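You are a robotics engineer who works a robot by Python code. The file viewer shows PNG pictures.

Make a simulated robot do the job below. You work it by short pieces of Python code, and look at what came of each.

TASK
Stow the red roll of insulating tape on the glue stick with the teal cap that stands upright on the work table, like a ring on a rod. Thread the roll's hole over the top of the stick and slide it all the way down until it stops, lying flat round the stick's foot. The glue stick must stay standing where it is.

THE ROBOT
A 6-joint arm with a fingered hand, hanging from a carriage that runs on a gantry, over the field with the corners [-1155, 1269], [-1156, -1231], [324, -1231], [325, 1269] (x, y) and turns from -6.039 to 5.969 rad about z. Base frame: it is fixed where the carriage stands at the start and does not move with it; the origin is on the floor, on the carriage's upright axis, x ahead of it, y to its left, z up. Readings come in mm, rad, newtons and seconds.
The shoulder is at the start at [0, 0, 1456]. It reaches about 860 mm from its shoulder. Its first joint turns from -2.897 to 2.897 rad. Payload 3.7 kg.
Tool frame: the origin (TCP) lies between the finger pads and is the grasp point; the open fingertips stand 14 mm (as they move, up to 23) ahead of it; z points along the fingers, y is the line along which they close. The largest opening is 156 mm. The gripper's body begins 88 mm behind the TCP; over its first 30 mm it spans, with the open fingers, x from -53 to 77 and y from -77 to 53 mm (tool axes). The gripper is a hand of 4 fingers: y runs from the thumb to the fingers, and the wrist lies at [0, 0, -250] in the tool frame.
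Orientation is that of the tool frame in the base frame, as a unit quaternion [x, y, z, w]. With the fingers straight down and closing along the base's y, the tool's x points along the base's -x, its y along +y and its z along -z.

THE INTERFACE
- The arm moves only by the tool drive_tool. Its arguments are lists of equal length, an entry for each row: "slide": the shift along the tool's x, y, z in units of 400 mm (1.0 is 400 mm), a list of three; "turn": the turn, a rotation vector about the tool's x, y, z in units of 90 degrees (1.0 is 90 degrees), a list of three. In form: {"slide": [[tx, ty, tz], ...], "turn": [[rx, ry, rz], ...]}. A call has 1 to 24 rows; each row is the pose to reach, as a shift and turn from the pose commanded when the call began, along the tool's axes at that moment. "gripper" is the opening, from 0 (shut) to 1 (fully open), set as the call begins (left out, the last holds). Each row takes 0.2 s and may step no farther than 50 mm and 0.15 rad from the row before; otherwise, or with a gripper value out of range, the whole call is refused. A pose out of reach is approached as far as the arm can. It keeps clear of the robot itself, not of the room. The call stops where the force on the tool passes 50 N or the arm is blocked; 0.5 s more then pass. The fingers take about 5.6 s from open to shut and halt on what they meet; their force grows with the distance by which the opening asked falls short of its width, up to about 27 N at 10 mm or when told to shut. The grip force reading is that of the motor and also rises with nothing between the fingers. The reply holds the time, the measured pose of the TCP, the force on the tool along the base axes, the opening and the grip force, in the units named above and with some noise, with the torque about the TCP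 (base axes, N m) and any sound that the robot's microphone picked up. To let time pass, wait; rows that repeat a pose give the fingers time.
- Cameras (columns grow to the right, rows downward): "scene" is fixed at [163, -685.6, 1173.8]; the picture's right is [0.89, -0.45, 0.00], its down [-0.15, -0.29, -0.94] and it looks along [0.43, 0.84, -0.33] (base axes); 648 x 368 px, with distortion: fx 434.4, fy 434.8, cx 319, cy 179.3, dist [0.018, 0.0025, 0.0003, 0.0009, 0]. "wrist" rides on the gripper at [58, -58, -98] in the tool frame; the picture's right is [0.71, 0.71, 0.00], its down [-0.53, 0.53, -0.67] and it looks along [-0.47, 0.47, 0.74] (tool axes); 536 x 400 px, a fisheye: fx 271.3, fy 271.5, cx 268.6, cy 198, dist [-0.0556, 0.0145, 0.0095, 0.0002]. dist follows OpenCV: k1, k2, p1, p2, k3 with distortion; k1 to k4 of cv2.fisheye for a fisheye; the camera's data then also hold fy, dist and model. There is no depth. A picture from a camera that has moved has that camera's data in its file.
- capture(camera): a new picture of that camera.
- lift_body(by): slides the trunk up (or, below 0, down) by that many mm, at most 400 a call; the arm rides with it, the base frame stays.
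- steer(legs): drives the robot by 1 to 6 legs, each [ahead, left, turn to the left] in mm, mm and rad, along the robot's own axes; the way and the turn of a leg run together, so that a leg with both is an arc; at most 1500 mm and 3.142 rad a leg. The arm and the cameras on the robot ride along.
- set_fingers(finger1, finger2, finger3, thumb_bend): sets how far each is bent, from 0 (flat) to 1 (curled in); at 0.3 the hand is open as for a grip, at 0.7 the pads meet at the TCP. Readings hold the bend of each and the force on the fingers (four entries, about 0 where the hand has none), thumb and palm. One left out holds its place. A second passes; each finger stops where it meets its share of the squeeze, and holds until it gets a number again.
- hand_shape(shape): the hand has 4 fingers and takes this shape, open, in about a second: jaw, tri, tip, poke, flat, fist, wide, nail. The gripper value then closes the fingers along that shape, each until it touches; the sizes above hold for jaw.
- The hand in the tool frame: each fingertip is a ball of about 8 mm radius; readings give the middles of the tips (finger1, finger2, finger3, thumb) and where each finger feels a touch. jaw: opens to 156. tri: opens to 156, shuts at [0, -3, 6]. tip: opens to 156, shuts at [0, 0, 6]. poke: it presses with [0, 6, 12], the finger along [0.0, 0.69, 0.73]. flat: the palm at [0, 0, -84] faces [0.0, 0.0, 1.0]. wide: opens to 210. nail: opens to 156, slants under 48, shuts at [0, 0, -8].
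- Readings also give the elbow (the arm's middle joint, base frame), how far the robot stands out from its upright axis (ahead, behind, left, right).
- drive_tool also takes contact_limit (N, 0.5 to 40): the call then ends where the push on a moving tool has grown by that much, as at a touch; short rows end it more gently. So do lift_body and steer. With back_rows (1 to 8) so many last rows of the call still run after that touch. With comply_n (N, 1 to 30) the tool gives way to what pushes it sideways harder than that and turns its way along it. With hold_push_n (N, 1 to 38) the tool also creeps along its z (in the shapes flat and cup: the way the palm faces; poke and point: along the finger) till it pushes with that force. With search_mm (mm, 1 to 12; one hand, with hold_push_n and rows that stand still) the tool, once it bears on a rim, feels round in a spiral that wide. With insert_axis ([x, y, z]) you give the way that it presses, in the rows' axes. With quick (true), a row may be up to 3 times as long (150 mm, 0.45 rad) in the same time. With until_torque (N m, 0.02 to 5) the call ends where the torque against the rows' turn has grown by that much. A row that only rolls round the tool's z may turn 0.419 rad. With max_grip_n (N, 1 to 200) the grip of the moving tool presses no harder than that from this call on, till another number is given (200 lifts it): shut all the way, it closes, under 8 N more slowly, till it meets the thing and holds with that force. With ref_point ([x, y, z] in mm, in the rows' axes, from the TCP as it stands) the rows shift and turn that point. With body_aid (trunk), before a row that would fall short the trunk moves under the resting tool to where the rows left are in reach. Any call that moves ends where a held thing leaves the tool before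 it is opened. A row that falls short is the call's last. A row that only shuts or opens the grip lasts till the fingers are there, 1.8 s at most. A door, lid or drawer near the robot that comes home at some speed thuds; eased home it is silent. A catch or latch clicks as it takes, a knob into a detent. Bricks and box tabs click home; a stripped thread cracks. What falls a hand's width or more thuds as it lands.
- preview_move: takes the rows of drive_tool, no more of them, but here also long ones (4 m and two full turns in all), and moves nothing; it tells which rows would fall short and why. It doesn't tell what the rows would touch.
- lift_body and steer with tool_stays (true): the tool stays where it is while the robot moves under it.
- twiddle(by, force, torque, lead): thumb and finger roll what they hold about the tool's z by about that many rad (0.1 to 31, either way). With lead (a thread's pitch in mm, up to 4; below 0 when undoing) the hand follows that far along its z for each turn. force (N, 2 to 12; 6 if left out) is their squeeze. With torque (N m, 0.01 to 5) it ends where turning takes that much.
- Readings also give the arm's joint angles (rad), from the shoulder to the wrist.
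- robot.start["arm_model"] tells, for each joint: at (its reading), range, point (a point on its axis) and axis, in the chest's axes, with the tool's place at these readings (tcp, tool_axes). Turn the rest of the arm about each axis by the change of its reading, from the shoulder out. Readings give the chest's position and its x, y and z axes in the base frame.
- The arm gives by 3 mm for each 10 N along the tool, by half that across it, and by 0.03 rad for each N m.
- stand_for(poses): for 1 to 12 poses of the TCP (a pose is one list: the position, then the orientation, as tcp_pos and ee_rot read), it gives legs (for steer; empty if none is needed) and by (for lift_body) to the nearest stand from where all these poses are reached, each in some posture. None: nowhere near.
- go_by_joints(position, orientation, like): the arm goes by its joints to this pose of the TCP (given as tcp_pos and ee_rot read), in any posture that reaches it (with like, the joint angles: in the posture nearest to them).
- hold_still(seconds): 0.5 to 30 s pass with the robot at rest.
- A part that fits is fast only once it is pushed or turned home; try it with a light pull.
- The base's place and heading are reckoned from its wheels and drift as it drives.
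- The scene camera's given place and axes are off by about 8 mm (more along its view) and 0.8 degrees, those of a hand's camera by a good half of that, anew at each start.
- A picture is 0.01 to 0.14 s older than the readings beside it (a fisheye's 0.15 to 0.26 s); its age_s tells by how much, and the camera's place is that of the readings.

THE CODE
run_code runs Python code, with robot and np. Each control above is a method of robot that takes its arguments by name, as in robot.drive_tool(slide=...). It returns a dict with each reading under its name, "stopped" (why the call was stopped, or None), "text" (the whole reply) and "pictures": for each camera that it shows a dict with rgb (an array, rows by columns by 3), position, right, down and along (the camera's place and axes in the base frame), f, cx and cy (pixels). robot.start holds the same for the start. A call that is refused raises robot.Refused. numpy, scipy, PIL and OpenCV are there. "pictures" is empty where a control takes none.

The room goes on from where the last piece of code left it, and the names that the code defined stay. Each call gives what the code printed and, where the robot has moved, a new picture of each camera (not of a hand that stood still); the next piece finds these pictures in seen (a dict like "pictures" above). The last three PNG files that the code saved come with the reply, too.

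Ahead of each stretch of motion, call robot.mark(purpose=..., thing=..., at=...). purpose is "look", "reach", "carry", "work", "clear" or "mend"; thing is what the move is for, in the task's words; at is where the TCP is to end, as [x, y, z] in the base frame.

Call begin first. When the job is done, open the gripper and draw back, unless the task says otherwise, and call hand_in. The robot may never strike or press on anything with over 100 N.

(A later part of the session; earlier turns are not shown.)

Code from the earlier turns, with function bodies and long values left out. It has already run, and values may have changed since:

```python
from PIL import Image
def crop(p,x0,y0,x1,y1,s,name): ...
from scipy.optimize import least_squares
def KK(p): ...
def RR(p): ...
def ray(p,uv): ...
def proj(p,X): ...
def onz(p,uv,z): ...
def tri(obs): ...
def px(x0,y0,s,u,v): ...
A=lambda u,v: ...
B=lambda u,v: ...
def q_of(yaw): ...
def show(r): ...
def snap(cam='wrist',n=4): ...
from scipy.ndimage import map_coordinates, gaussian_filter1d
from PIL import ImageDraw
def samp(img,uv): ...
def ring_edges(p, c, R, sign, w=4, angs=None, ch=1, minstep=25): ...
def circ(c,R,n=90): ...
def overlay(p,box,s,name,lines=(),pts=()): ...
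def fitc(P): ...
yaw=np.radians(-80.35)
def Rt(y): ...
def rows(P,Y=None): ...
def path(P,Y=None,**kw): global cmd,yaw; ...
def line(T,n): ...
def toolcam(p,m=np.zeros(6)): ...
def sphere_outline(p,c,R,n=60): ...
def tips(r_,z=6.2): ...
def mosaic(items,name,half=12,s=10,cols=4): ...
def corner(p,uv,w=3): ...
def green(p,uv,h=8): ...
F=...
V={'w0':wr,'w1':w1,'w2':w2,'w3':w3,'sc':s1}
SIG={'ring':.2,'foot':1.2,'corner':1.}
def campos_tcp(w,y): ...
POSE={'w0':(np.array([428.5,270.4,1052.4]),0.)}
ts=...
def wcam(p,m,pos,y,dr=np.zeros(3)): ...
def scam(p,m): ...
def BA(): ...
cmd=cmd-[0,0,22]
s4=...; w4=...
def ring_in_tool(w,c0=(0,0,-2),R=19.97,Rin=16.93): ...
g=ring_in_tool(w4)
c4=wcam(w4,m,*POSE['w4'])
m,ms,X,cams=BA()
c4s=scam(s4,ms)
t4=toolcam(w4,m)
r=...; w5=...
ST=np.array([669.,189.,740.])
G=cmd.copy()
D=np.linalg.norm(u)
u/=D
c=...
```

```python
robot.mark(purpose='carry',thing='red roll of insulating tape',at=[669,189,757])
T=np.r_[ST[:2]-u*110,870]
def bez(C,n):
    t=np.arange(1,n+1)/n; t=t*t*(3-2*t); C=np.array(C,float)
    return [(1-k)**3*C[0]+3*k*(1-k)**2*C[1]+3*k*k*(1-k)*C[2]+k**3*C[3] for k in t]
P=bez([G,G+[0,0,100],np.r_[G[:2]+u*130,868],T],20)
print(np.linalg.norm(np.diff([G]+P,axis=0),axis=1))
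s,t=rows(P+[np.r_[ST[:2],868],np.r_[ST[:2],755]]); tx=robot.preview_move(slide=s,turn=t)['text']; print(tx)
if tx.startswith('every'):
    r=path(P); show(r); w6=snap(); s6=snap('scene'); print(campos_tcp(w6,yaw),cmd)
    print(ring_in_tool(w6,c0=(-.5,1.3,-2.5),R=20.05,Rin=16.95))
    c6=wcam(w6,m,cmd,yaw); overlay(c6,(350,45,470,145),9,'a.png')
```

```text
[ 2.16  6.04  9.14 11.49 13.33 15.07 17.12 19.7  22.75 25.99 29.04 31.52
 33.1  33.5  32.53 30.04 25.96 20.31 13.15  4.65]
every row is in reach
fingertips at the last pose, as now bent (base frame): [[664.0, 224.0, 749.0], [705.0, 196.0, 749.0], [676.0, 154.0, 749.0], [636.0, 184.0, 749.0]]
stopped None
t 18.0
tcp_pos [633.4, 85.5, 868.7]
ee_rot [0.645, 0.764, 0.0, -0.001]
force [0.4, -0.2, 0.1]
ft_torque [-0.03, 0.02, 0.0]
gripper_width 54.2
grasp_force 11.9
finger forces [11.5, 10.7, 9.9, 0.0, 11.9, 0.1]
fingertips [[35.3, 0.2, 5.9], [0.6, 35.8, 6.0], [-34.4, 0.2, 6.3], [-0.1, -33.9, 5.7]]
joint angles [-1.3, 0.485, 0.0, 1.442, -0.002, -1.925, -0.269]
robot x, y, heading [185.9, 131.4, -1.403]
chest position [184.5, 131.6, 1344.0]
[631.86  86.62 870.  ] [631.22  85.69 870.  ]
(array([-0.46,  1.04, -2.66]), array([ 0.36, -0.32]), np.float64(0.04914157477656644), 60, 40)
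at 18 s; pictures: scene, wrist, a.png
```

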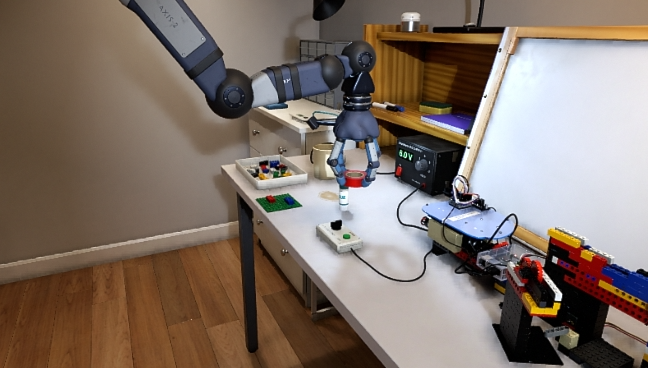

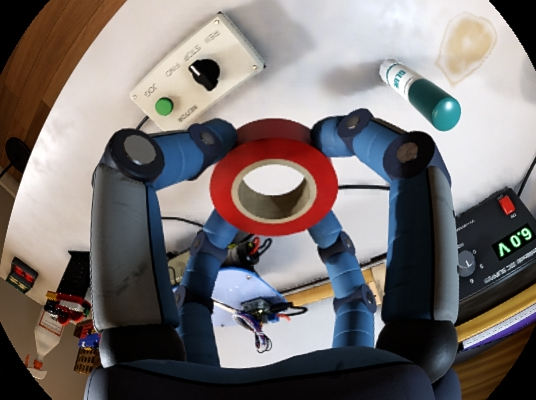

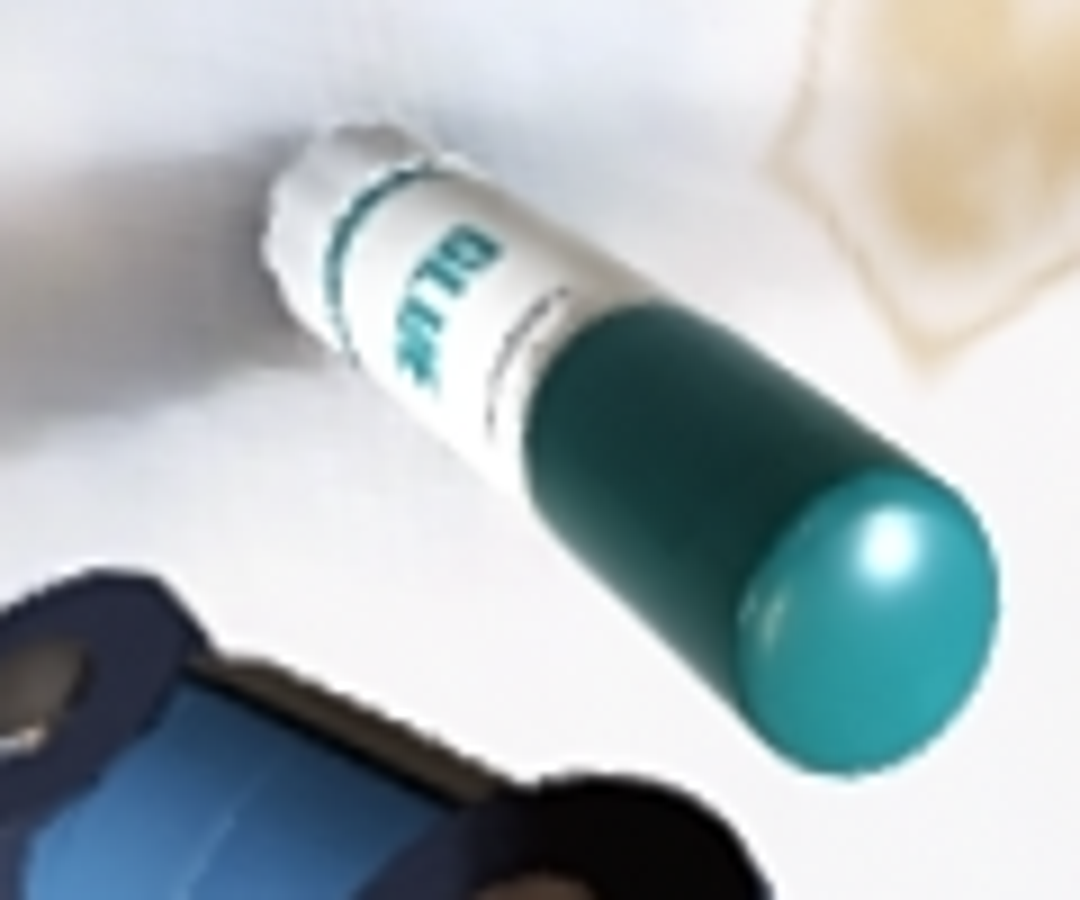

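```python
from scipy.spatial import ConvexHull
V['w6']=w6; POSE['w6']=(np.array([632.0,86.1,869.8]),yaw)
F['btn']['w6']=green(w6,(164,105),h=13); SIG['btn']=1.0
F['top']={'w6':np.array(px(350,45,9,868,623)),'sc':np.array(px(310,160,14,482,195))}
F['foot']['w6']=np.array(px(350,45,9,360,222))
m,ms,X,cams=BA()
def hull_pts(p,x):
    uv=proj(p,np.r_[circ([x[0],x[1],x[3]],x[2]),circ([x[0],x[1],x[4]],x[2])]); return uv[ConvexHull(uv).vertices]
def sil_edges(p,x,w=3,n=70):
    H=hull_pts(p,x); H=np.r_[H,H[:1]]; L=np.r_[0,np.cumsum(np.linalg.norm(np.diff(H,axis=0),axis=1))]
    s=np.linspace(0,L[-1],n,endpoint=False); Q=np.c_[np.interp(s,L,H[:,0]),np.interp(s,L,H[:,1])]
    T_=np.roll(Q,-1,0)-np.roll(Q,1,0); N=np.c_[T_[:,1],-T_[:,0]]; N/=np.linalg.norm(N,axis=1)[:,None]
    img=p['rgb'][...,0].astype(float); k=np.linspace(-w,w,61); out=[]
    for a,b in zip(Q,N):
        g=gaussian_filter1d(samp(img,a+np.outer(k,b)),5,order=1,mode='nearest'); i=g.argmax()
        if 2<i<58: out.append(a+k[i]*b)
    return np.array(out)
def sil_res(p,x,e):
    # signed distance in a tangent pinhole plane, px
    c=np.array([x[0],x[1],(x[3]+x[4])/2])-p['position']; c/=np.linalg.norm(c); a=np.cross(c,[0,0,1.]); a/=np.linalg.norm(a); b=np.cross(c,a)
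    f=lambda D:np.c_[D@a,D@b]/(D@c)[:,None]*p['f']
    H=ConvexHull(f(np.r_[circ([x[0],x[1],x[3]],x[2]),circ([x[0],x[1],x[4]],x[2])]-p['position'])).equations
    return (f(ray(p,e))@H[:,:2].T+H[:,2]).max(1)
x=np.r_[X['top'][:2],12,X['top'][2]-37,X['top'][2]]
for it in range(3):
    es={n:sil_edges(cams[n],x) for n in ('w6','sc')}
    o=least_squares(lambda x:np.concatenate([sil_res(cams[n],x,es[n]) for n in es]),x,loss='soft_l1',f_scale=.3); x=o.x
print(x,np.median(abs(o.fun))); xs=x
L=[circ([x[0],x[1],z],x[2]) for z in (740,x[3],x[4])]
overlay(cams['w6'],(350,45,470,145),9,'a.png',lines=L,pts=[es['w6']]); overlay(cams['sc'],(325,165,365,220),16,'b.png',lines=L,pts=[es['sc']])
g=ring_in_tool(w6,c0=(-.5,1.3,-2.5),R=20.05,Rin=16.95); print(g); rc=POSE['w6'][0]+Rt(yaw).apply(g[0])
overlay(scam(s6,ms),(325,160,385,215),16,'c.png',lines=[circ(rc,30.3),circ(rc-[0,0,19],30.3)])
```

```text
cost 14.400423648313021 77
[-2.04 -1.91 -0.56 -0.24 -0.37 -0.25] [0.45 0.44 0.46 0.15 0.15 0.13]
[  1.94 -12.79   6.21   0.35   0.7    0.29] [2.35 2.23 2.39 0.18 0.17 0.18]
[[ 1.94 -1.12 -0.18  0.02  0.04 -0.13]
 [ 0.06  0.06 -0.07  0.03 -0.    0.  ]
 [-0.24 -0.01 -0.05  0.01  0.02 -0.01]
 [-0.27  0.12 -0.32 -0.   -0.    0.  ]
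 [ 0.38 -0.02  0.52 -0.01 -0.02  0.02]
 [ 0.06 -0.1   0.06 -0.   -0.   -0.01]]
tF [ 616.93 -375.    739.14] [1.03 0.96 1.04]
tL [ 655.98 -306.37  739.55] [1.15 0.81 1.09]
btn [577.17  14.37 763.2 ] [0.89 0.99 1.3 ]
ring [ 513.39 -237.29  759.28] [0.61 0.5  0.93]
p1 [486.23 254.79 739.95] [1.75 2.22 2.24]
p2 [486.27 350.16 741.76] [2.1  2.59 2.64]
p3 [581.21 349.63 742.66] [2.33 2.48 2.67]
p4 [582.1  255.11 739.6 ] [1.96 2.11 2.27]
corner [478.79 694.92 739.19] [ 4.39 10.56  7.04]
foot [667.96 193.29 739.69] [2.26 1.72 3.77]
top [669.72 194.17 833.3 ] [1.95 1.38 2.24]
[670.18 194.47  12.23 797.53 833.33] 0.07993642986536464
(array([-0.44,  1.02, -2.72]), array([ 0.39, -0.3 ]), np.float64(0.046479550481013376), 60, 40)
at 18 s; pictures: a.png, b.png, c.png
```

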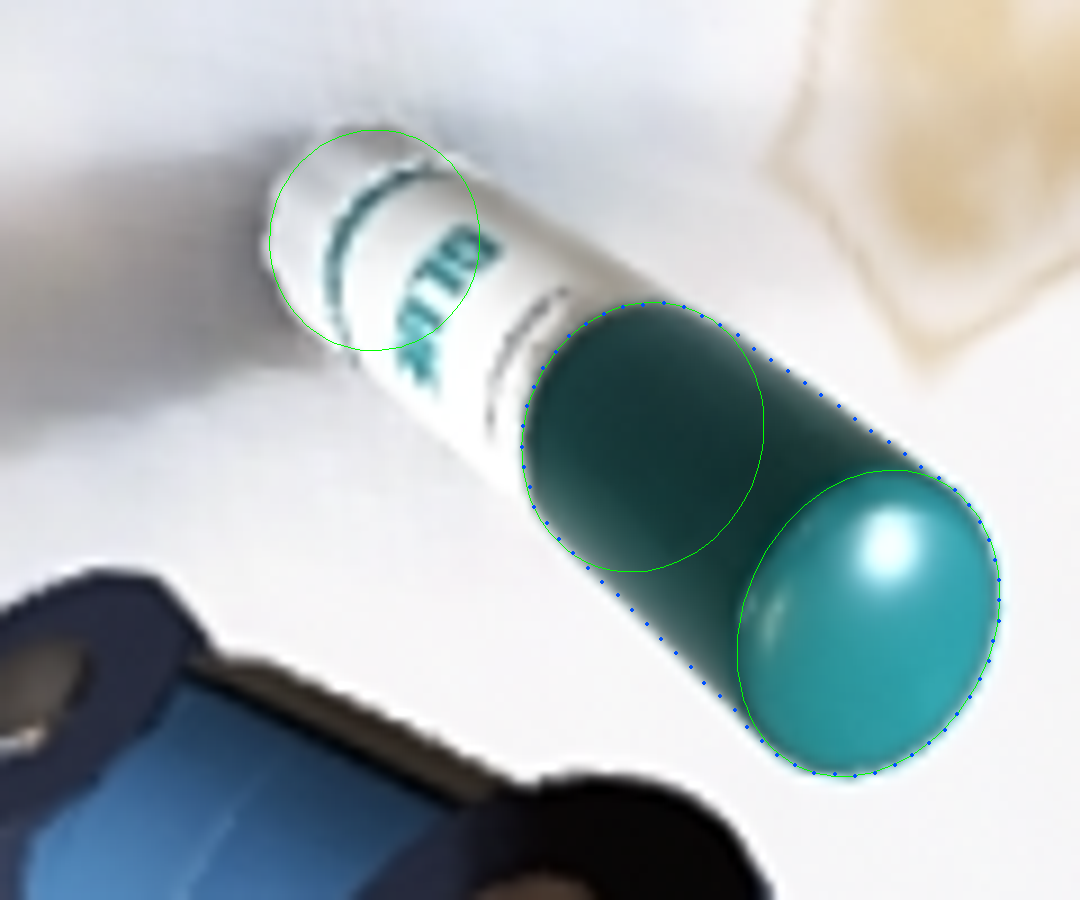

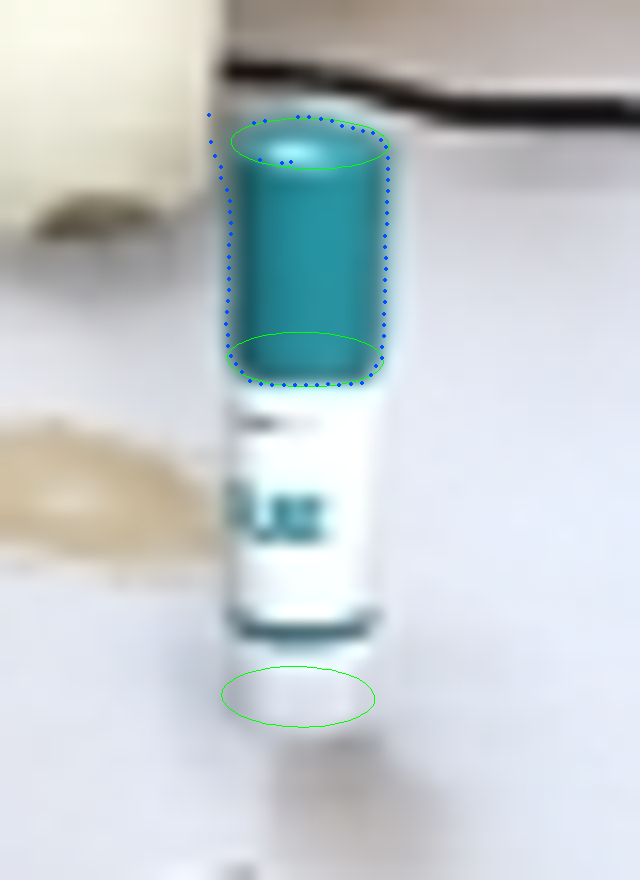

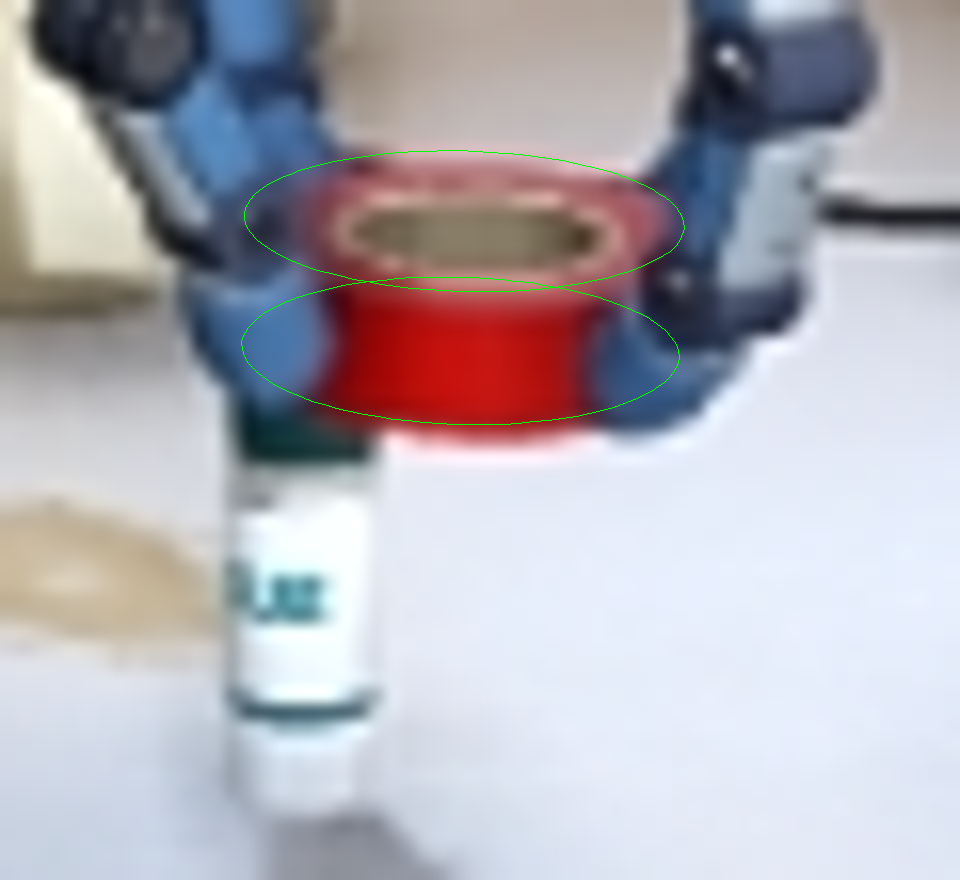

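```python
ts+= [('w6',g[0],np.array(px(325,160,16,476,238)))]*9
m,ms,X,cams=BA()
o=least_squares(lambda x:np.concatenate([sil_res(cams[n],x,es[n]) for n in es]),x,loss='soft_l1',f_scale=.3); x=o.x; print(x)
g=ring_in_tool(w6,c0=(-.5,1.3,-2.5),R=20.05,Rin=16.95)
tcp6=cams['w6']['position']-Rt(yaw).apply(toolcam(w6,m)['position'])
rc=tcp6+Rt(yaw).apply(g[0]); dxy=x[:2]-rc[:2]; print(tcp6,rc,dxy)
T=np.r_[cmd[:2]+dxy,x[4]+1+16.5+13]; print(T)
if np.linalg.norm(T-[669,193,864])<8:
    robot.mark(purpose='carry',thing='red roll of insulating tape',at=[float(T[0]),float(T[1]),757])
    r=path(line(T,8)); show(r); w7=snap(); s7=snap('scene'); print(campos_tcp(w7,yaw),cmd)
    c7=wcam(w7,m,cmd+tcp6-[631.22,85.69,870],yaw); L=[circ([x[0],x[1],z],x[2]) for z in (740,x[3],x[4])]
    overlay(c7,(215,65,325,165),9,'a.png',lines=L); overlay(scam(s7,ms),(315,145,375,220),13,'b.png')
```

```text
cost 16.69271782276526 95
[-1.97 -1.98 -0.7  -0.24 -0.38 -0.22] [0.46 0.44 0.46 0.15 0.15 0.12]
[  2.18 -14.42   4.37   0.16   0.82   0.37] [2.3  2.08 2.24 0.15 0.15 0.18]
[[ 0.91 -0.92  0.09  0.01  0.02 -0.07]
 [ 0.04  0.12 -0.08  0.03 -0.    0.  ]
 [-0.25  0.04 -0.04  0.01  0.02 -0.01]
 [-0.27  0.15 -0.24 -0.   -0.    0.  ]
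 [ 0.41 -0.02  0.63 -0.02 -0.03  0.02]
 [ 0.08 -0.25 -0.27  0.    0.   -0.01]]
tF [ 616.75 -374.7   739.61] [1.03 0.95 1.03]
tL [ 655.63 -306.06  740.1 ] [1.14 0.79 1.08]
btn [576.94  14.54 763.58] [0.88 1.   1.31]
ring [ 513.24 -237.17  759.7 ] [0.61 0.5  0.91]
p1 [485.   254.79 741.61] [1.53 2.2  2.09]
p2 [484.75 349.73 743.84] [1.83 2.57 2.45]
p3 [579.32 349.27 744.95] [2.03 2.46 2.43]
p4 [580.59 255.22 741.45] [1.74 2.1  2.09]
corner [476.06 690.68 743.29] [ 3.99 10.25  6.69]
foot [666.91 192.97 741.27] [2.16 1.68 3.6 ]
top [667.54 192.85 835.74] [1.64 1.24 1.91]
[668.25 193.3   12.02 800.17 835.48]
[632.09  85.86 869.53] [633.11  85.65 872.39] [ 35.13 107.65]
[666.36 193.34 865.98]
stopped None
t 20.0
tcp_pos [668.4, 193.7, 865.5]
ee_rot [0.645, 0.764, 0.0, -0.001]
force [0.2, -1.2, -0.6]
ft_torque [-0.04, -0.03, -0.03]
gripper_width 54.2
grasp_force 12.3
finger forces [11.6, 11.2, 10.4, 0.0, 11.6, 0.0]
fingertips [[35.3, 0.2, 5.9], [0.6, 35.8, 6.0], [-34.4, 0.2, 6.3], [-0.1, -33.9, 5.7]]
joint angles [-1.529, 0.604, 0.0, 1.215, -0.003, -1.819, -0.038]
robot x, y, heading [185.9, 131.4, -1.403]
chest position [184.5, 131.6, 1344.0]
[667.36 194.12 866.3 ] [666.36 193.34 865.98]
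at 20 s; pictures: scene, wrist, a.png, b.png
```

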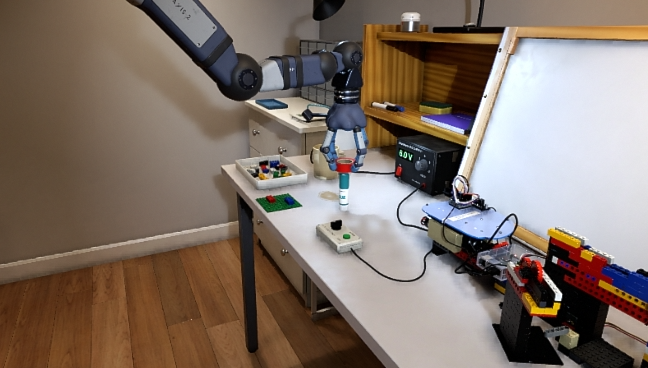

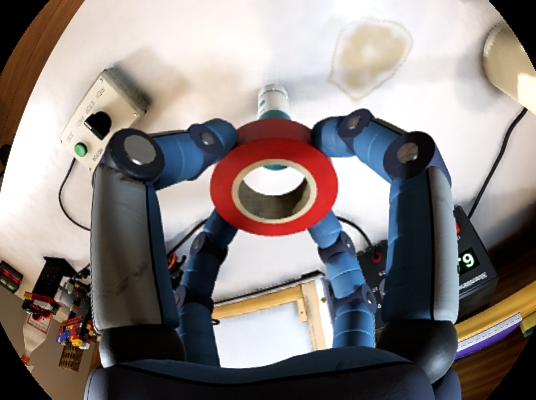

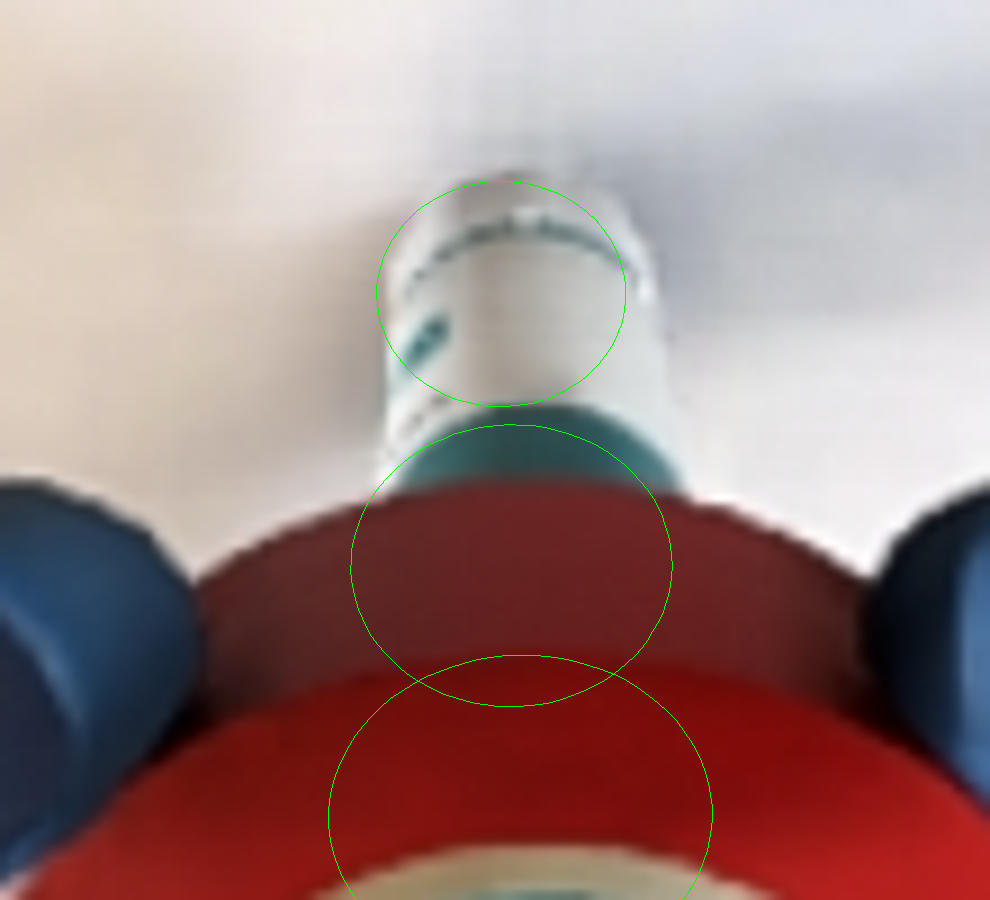

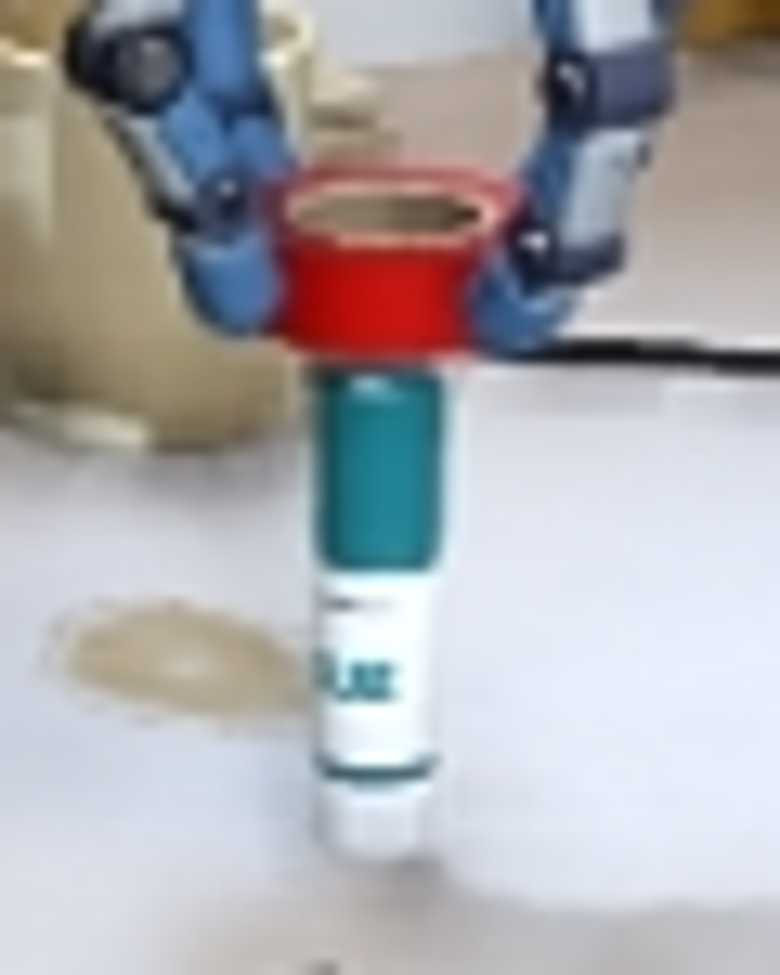

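```python
img=w7['rgb'][...,0].astype(float); e7=[]
for uu in np.arange(262,289,1.):
    k=np.linspace(105,117,121); gr=gaussian_filter1d(samp(img,np.c_[0*k+uu,k]),5,order=1,mode='nearest'); e7.append((uu,k[gr.argmin()]))
for uu in np.arange(269,285,1.):
    k=np.linspace(165.5,175,96); gr=gaussian_filter1d(samp(img,np.c_[0*k+uu,k]),5,order=1,mode='nearest'); e7.append((uu,k[gr.argmax()]))
e7=np.array(e7)
o=least_squares(lambda x:np.r_[sil_res(cams['w6'],x,es['w6']),sil_res(c7,x,e7)],x,loss='soft_l1',f_scale=.3); x7=o.x; print(x7,np.median(abs(o.fun)),o.fun[-len(e7):])
g=ring_in_tool(w7,c0=(-.5,1.3,-2.5),R=20.05,Rin=16.95); tcp7=cmd+tcp6-[631.22,85.69,870]
rc=tcp7+Rt(yaw).apply(g[0]); dxy=x7[:2]-rc[:2]; print(g,rc,dxy)
overlay(c7,(215,75,335,185),8,'a.png',lines=[circ([x7[0],x7[1],z],x7[2]) for z in (740,x7[3],x7[4])],pts=[e7])
cs=scam(s7,ms); print((proj(cs,[rc,[x7[0],x7[1],820]])+.5-[315,145])*13)
```

```text
[671.27 195.26  12.37 794.64 830.98] 0.36744550454116975 [ 1.68  1.48  1.43  1.45  1.19  1.26  1.11  1.41  1.29  1.02  0.78  0.61
  0.47  0.39  0.34  0.37  0.33  0.34  0.4  -0.08  0.   -0.15 -0.43 -0.72
 -0.91 -1.01 -1.   -0.09 -0.32 -0.32 -0.18 -0.29 -0.45 -0.57 -0.55 -0.7
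 -0.79 -1.16 -1.28 -1.25 -1.18 -1.27 -1.8 ]
(array([-0.3 ,  1.08, -2.81]), array([ 0.25, -0.34]), np.float64(0.051770847408850074), 60, 45) [668.34 193.4  868.32] [2.93 1.87]
[[386.31 212.45]
 [389.77 448.71]]
at 20 s; pictures: a.png
```

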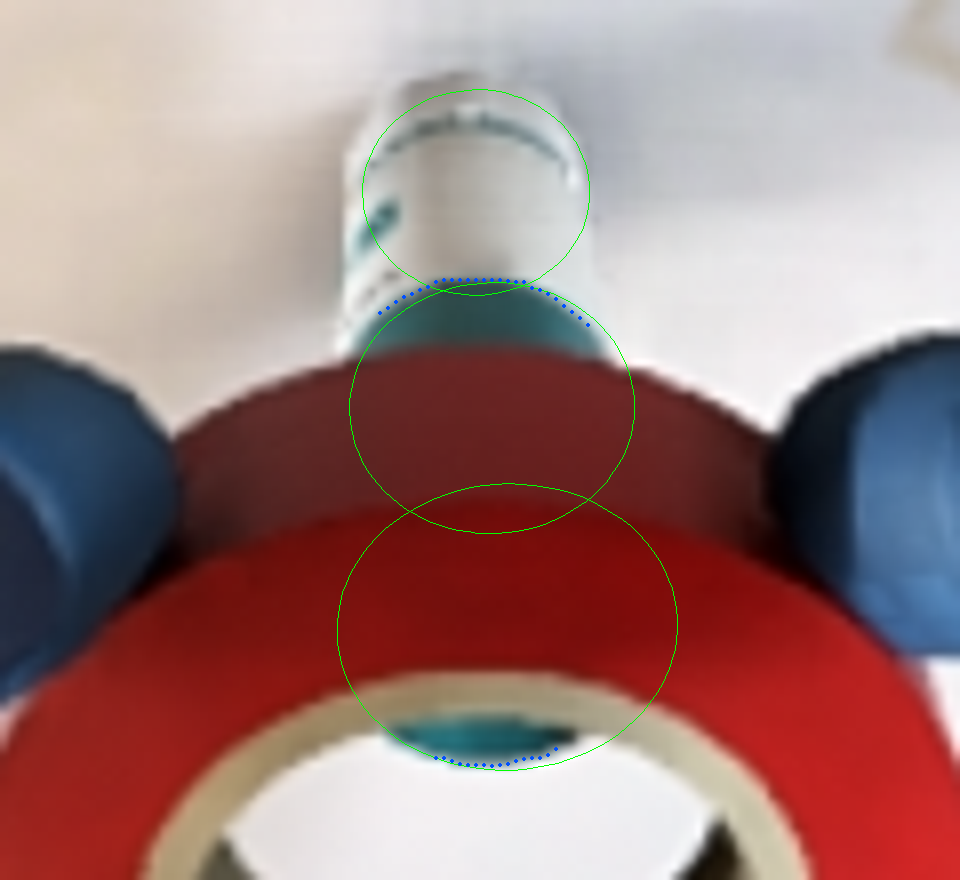

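```python
def sh(c,d): o=dict(c); o['position']=c['position']+d; return o
o=least_squares(lambda y:np.r_[sil_res(cams['w6'],y[:5],es['w6']),sil_res(sh(c7,y[5:]),y[:5],e7),y[5:]*.25],np.r_[x,0,0,0],loss='soft_l1',f_scale=.3); y=o.x; print(y,np.median(abs(o.fun[-46:-3])))
dxy=y[:2]-y[5:7]-rc[:2]; print(dxy)
if np.linalg.norm(dxy-[.5,1.6])<1.3:
    xy=cmd[:2]+(dxy+[.5,1.6])/2
    robot.mark(purpose='carry',thing='red roll of insulating tape',at=[float(xy[0]),float(xy[1]),757])
    P=[np.r_[xy,z] for z in (862,857,852,848,844,840,836,833)]
    r=path(P,contact_limit=2); show(r); w8=snap(); s8=snap('scene')
    overlay(w8,(200,85,345,245),6,'a.png'); overlay(s8,(315,145,375,220),13,'b.png')
```

```text
[670.34 194.54  12.25 796.86 832.85   0.64  -0.17   1.14] 0.11070914000268317
[1.36 1.31]
stopped None
t 21.9
tcp_pos [666.4, 194.5, 832.7]
ee_rot [0.645, 0.764, -0.001, -0.002]
force [0.0, -0.2, 0.1]
ft_torque [0.0, 0.0, -0.05]
gripper_width 54.2
grasp_force 12.0
finger forces [11.5, 11.1, 10.3, 0.0, 11.6, 0.0]
fingertips [[35.3, 0.2, 5.9], [0.6, 35.8, 6.0], [-34.4, 0.2, 6.3], [-0.1, -33.9, 5.7]]
joint angles [-1.532, 0.595, 0.0, 1.11, 0.0, -1.707, -0.038]
robot x, y, heading [185.9, 131.4, -1.403]
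chest position [184.4, 131.6, 1344.0]
at 22 s; pictures: scene, wrist, a.png, b.png
```

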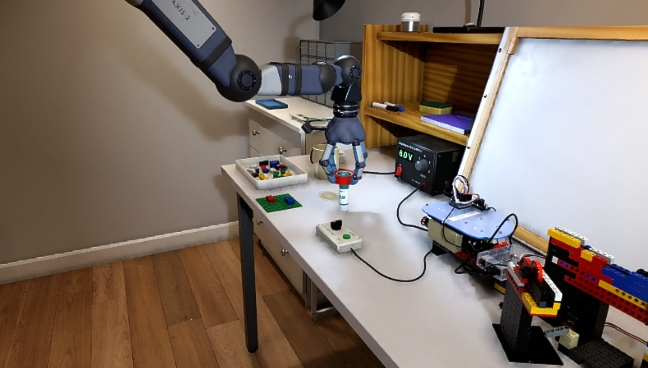

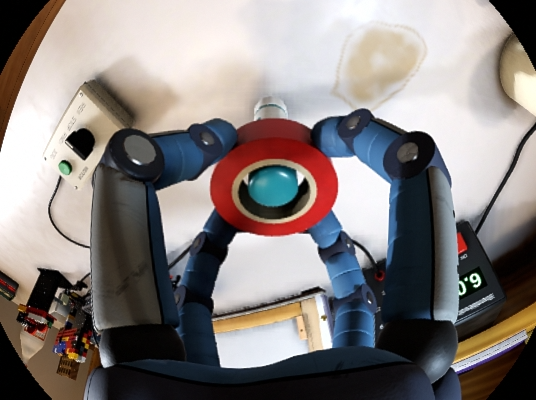

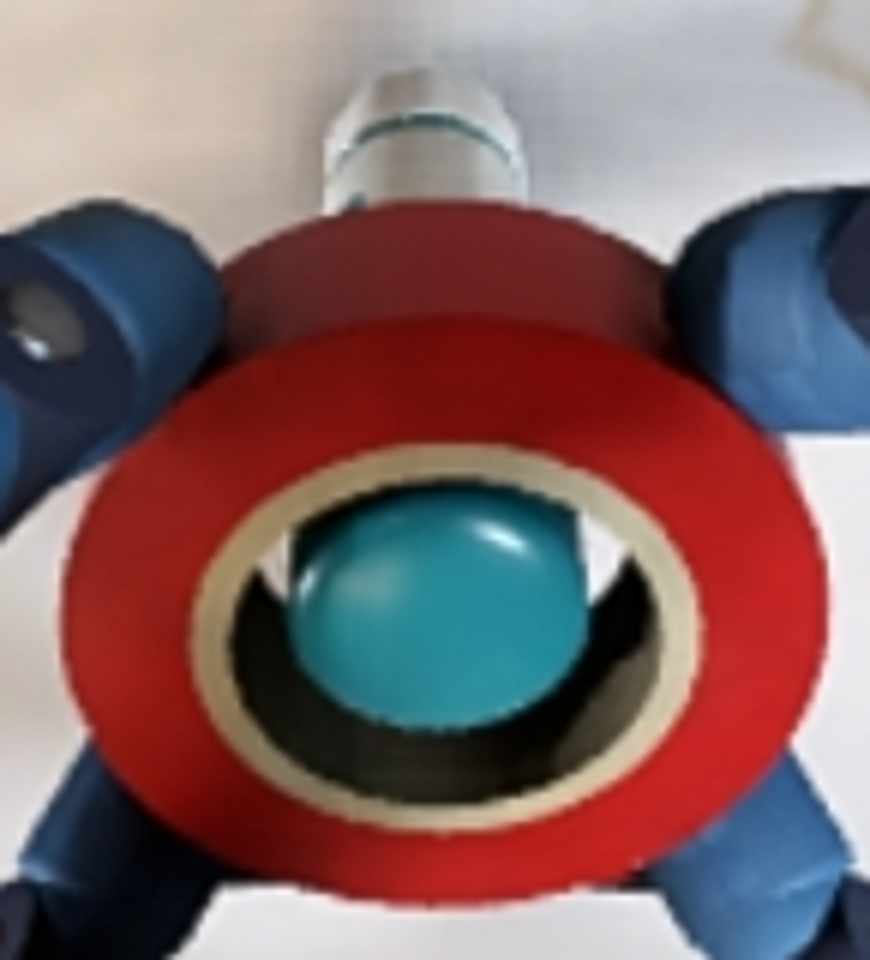

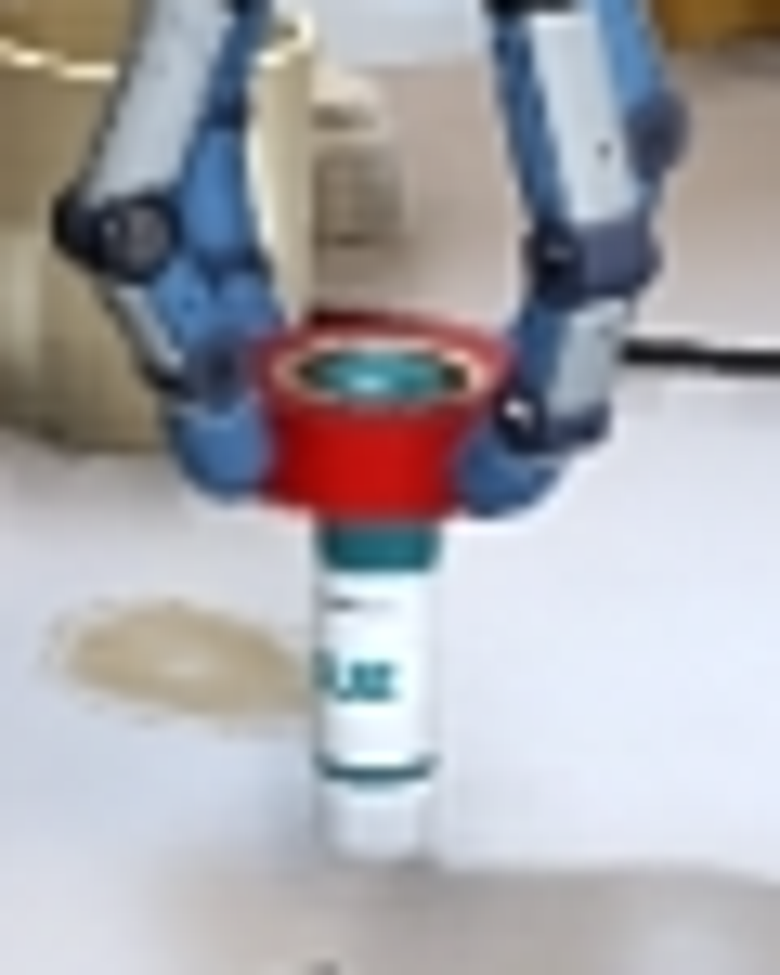

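```python
xy=cmd[:2]+[.2,-.3]
P=[np.r_[xy,z] for z in list(np.arange(828,762,-5))+[760,758,757,756,755.2,754.5]]
r=path(P,contact_limit=3); print(r['text']); w9=snap(); s9=snap('scene')
overlay(w9,(150,70,400,400),3,'a.png'); overlay(s9,(310,150,380,225),13,'b.png')
```

```text
t: 26.6
tcp_pos: [669.5, 196.0, 755.5]
ee_rot: [0.645, 0.764, 0.0, -0.001]
force: [0.5, 0.0, 0.7]
ft_torque: [-0.01, 0.05, -0.02]
gripper_width: 54.1
grasp_force: 12.1
shape: jaw
bend: [0.56, 0.56, 0.56, 0.56]
finger forces: [11.9, 10.9, 10.8, 0.1, 11.8, 0.0]
fingertips: [[35.3, 0.2, 5.9], [0.6, 35.8, 6.0], [-34.4, 0.2, 6.3], [-0.4, -35.4, 6.7]]
touch: [[30.5, 0.4, 6.3], [0.6, 30.6, 6.0], [-29.9, -0.4, 6.4], [0.6, -29.2, 5.5]]
joint angles: [-1.532, 0.667, 0.0, 0.681, 0.0, -1.349, -0.038]
elbow: [420.1, 160.7, 1099.8]
joints allow a turn about the tool's z of: [2.967, -2.967]
trunk travel left (down, up): [-491.0, 188.0]
robot x, y, heading: [185.9, 131.4, -1.403]
stands out: [300.0, 94.0, 562.0, 94.0]
chest position: [184.5, 131.6, 1344.0]
chest axes: [[0.169, -0.9856, 0.0], [0.9856, 0.169, 0.0], [0.0, 0.0, 1.0]]
stopped in row 20: the force on the tool changed by as much as was asked; the commanded pose now lies on the row's line, as far along as the tool got
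at 27 s; pictures: scene, wrist, a.png, b.png
```

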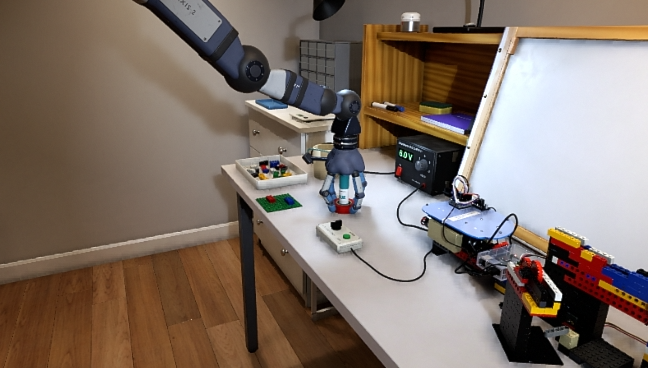

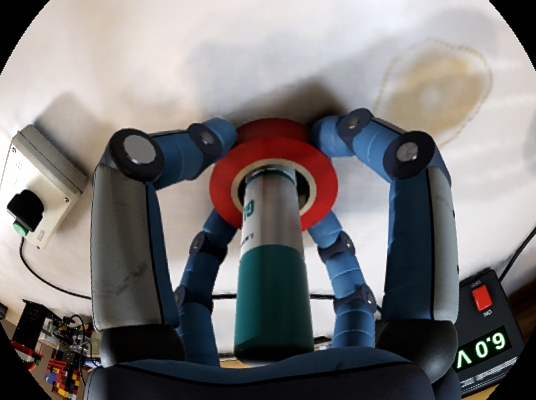

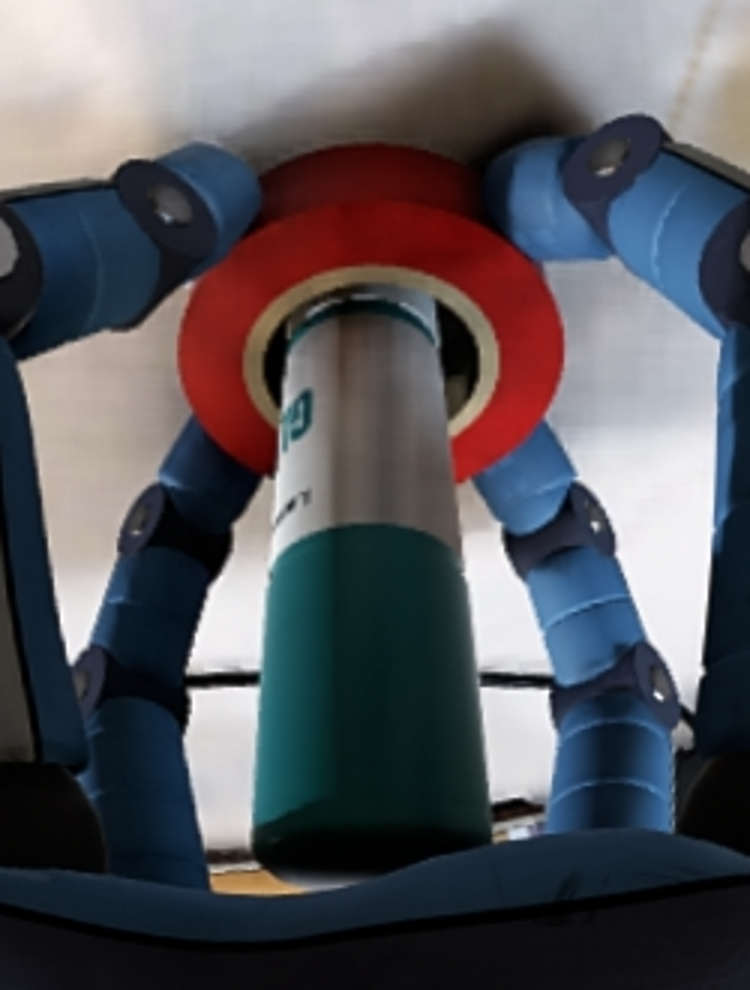

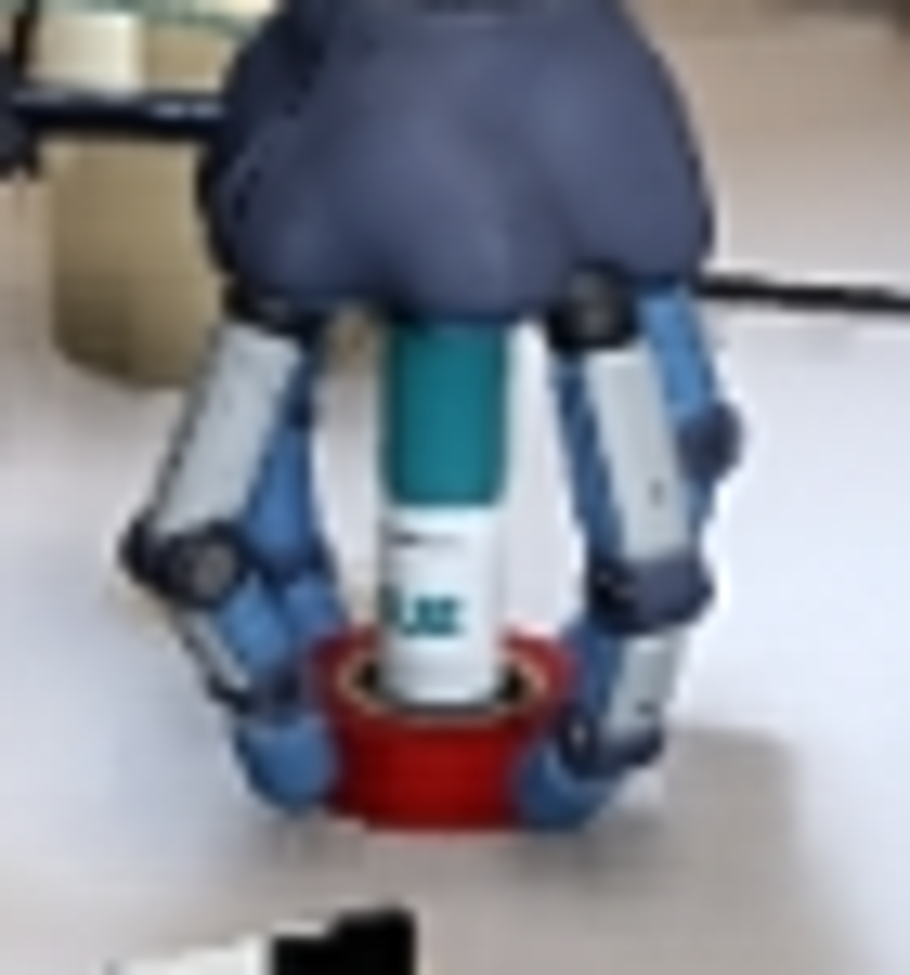

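```python
T=np.r_[cmd[:2],905]
robot.mark(purpose='clear',thing='red roll of insulating tape',at=[float(v) for v in T])
s,t=rows(line(T,12)); tx=robot.preview_move(slide=s,turn=t)['text']; print(tx)
if tx.startswith('every'):
    r=path([cmd.copy()],gripper=0.5); show(r)
    if r['gripper_width']>70 and max(r['finger forces'])<1:
        r=path(line(T,12),gripper=1.0); print(r['text'])
        w10=snap(); s10=snap('scene'); overlay(w10,(200,40,345,160),7,'a.png'); overlay(s10,(310,160,380,225),14,'b.png')
```

```text
every row is in reach
fingertips at the last pose, as now bent (base frame): [[662.0, 230.0, 900.0], [704.0, 202.0, 900.0], [674.0, 161.0, 900.0], [634.0, 190.0, 900.0]]
stopped None
t 27.9
tcp_pos [669.5, 195.9, 755.2]
ee_rot [0.645, 0.764, 0.0, -0.001]
force [0.1, -0.7, 0.5]
ft_torque [0.0, 0.0, 0.02]
gripper_width 77.0
grasp_force 0.0
finger forces [0.1, 0.0, 0.0, 0.0, 0.0, 0.0]
fingertips [[46.3, 0.6, 6.7], [0.0, 47.7, 6.5], [-45.9, 0.5, 5.8], [-0.2, -47.3, 6.2]]
joint angles [-1.532, 0.667, 0.0, 0.681, 0.0, -1.347, -0.038]
robot x, y, heading [185.9, 131.4, -1.403]
chest position [184.5, 131.6, 1344.0]
t: 30.8
tcp_pos: [668.0, 196.0, 906.9]
ee_rot: [0.645, 0.764, 0.0, -0.001]
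force: [0.6, 0.4, 0.3]
ft_torque: [0.0, -0.04, 0.01]
gripper_width: 154.2
grasp_force: 0.1
shape: jaw
bend: [0.3, 0.3, 0.3, 0.31]
finger forces: [0.1, 0.0, 0.0, 0.0, 0.0, 0.0]
fingertips: [[86.9, 0.0, 5.4], [-0.4, 86.1, 5.5], [-85.7, 0.4, 5.9], [0.2, -86.3, 5.8]]
joint angles: [-1.534, 0.628, 0.0, 1.325, 0.0, -1.951, -0.037]
elbow: [410.9, 160.1, 1092.3]
joints allow a turn about the tool's z of: [2.967, -2.967]
trunk travel left (down, up): [-491.0, 188.0]
robot x, y, heading: [185.9, 131.4, -1.403]
stands out: [300.0, 94.0, 582.0, 94.0]
chest position: [184.5, 131.6, 1344.0]
chest axes: [[0.1689, -0.9856, 0.0], [0.9856, 0.1689, 0.0], [0.0, 0.0, 1.0]]
at 31 s; pictures: scene, wrist, a.png, b.png
```

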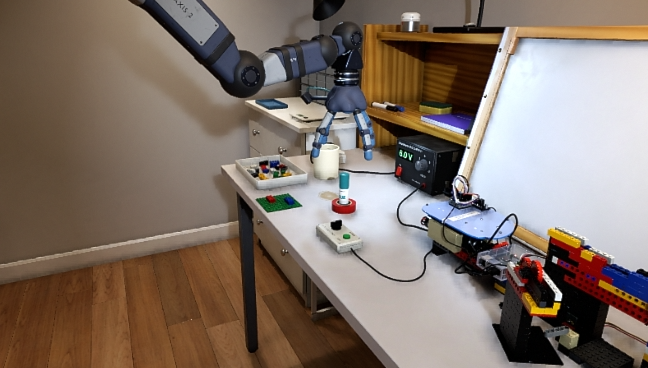

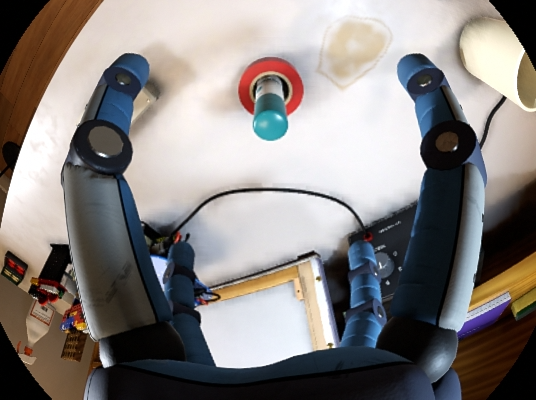

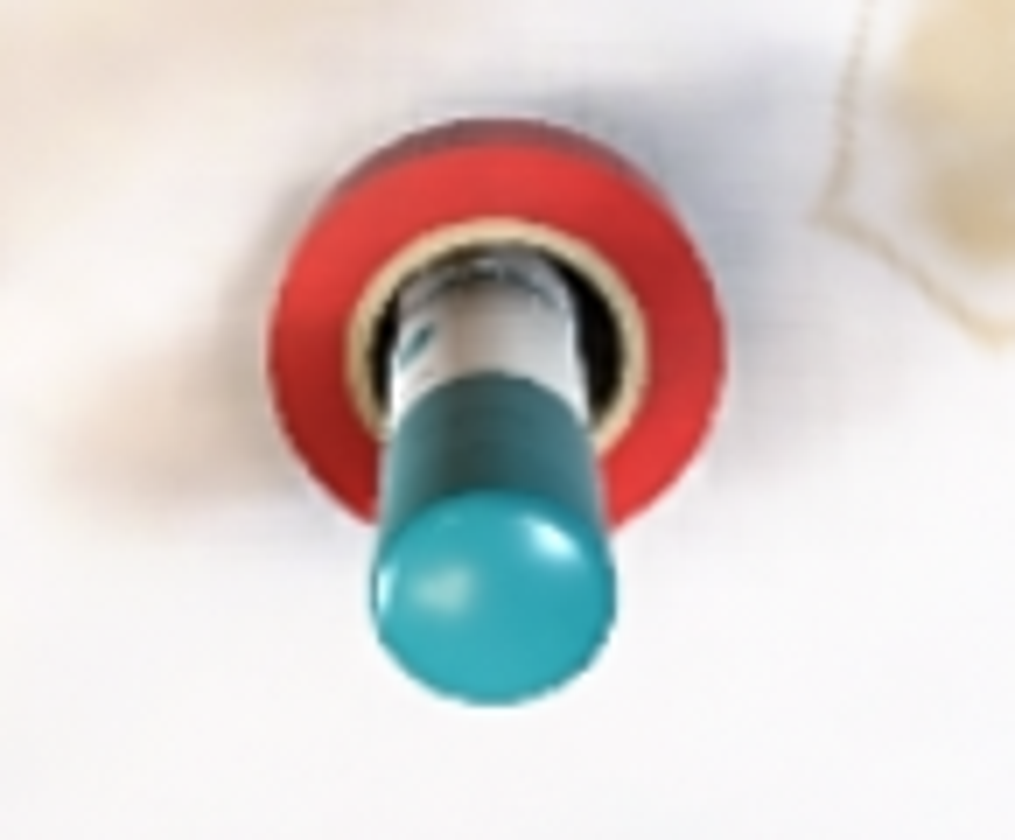

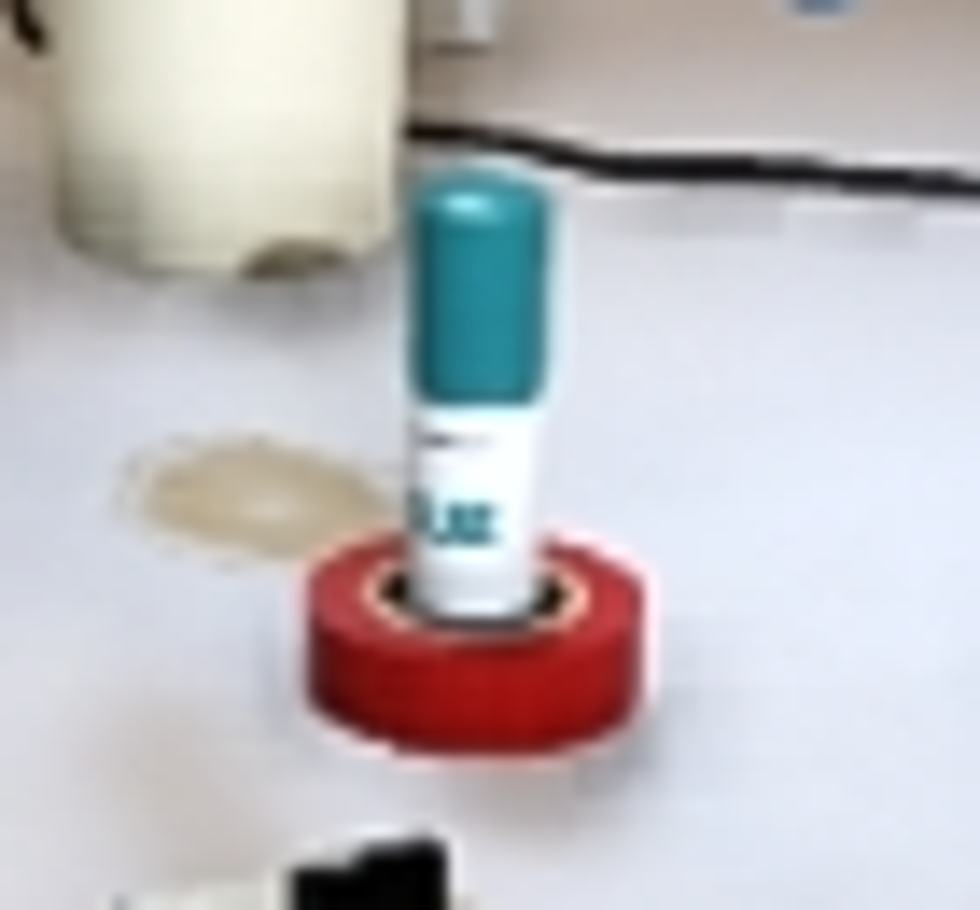

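Request:
hand_in()

```text
Handed in.
```

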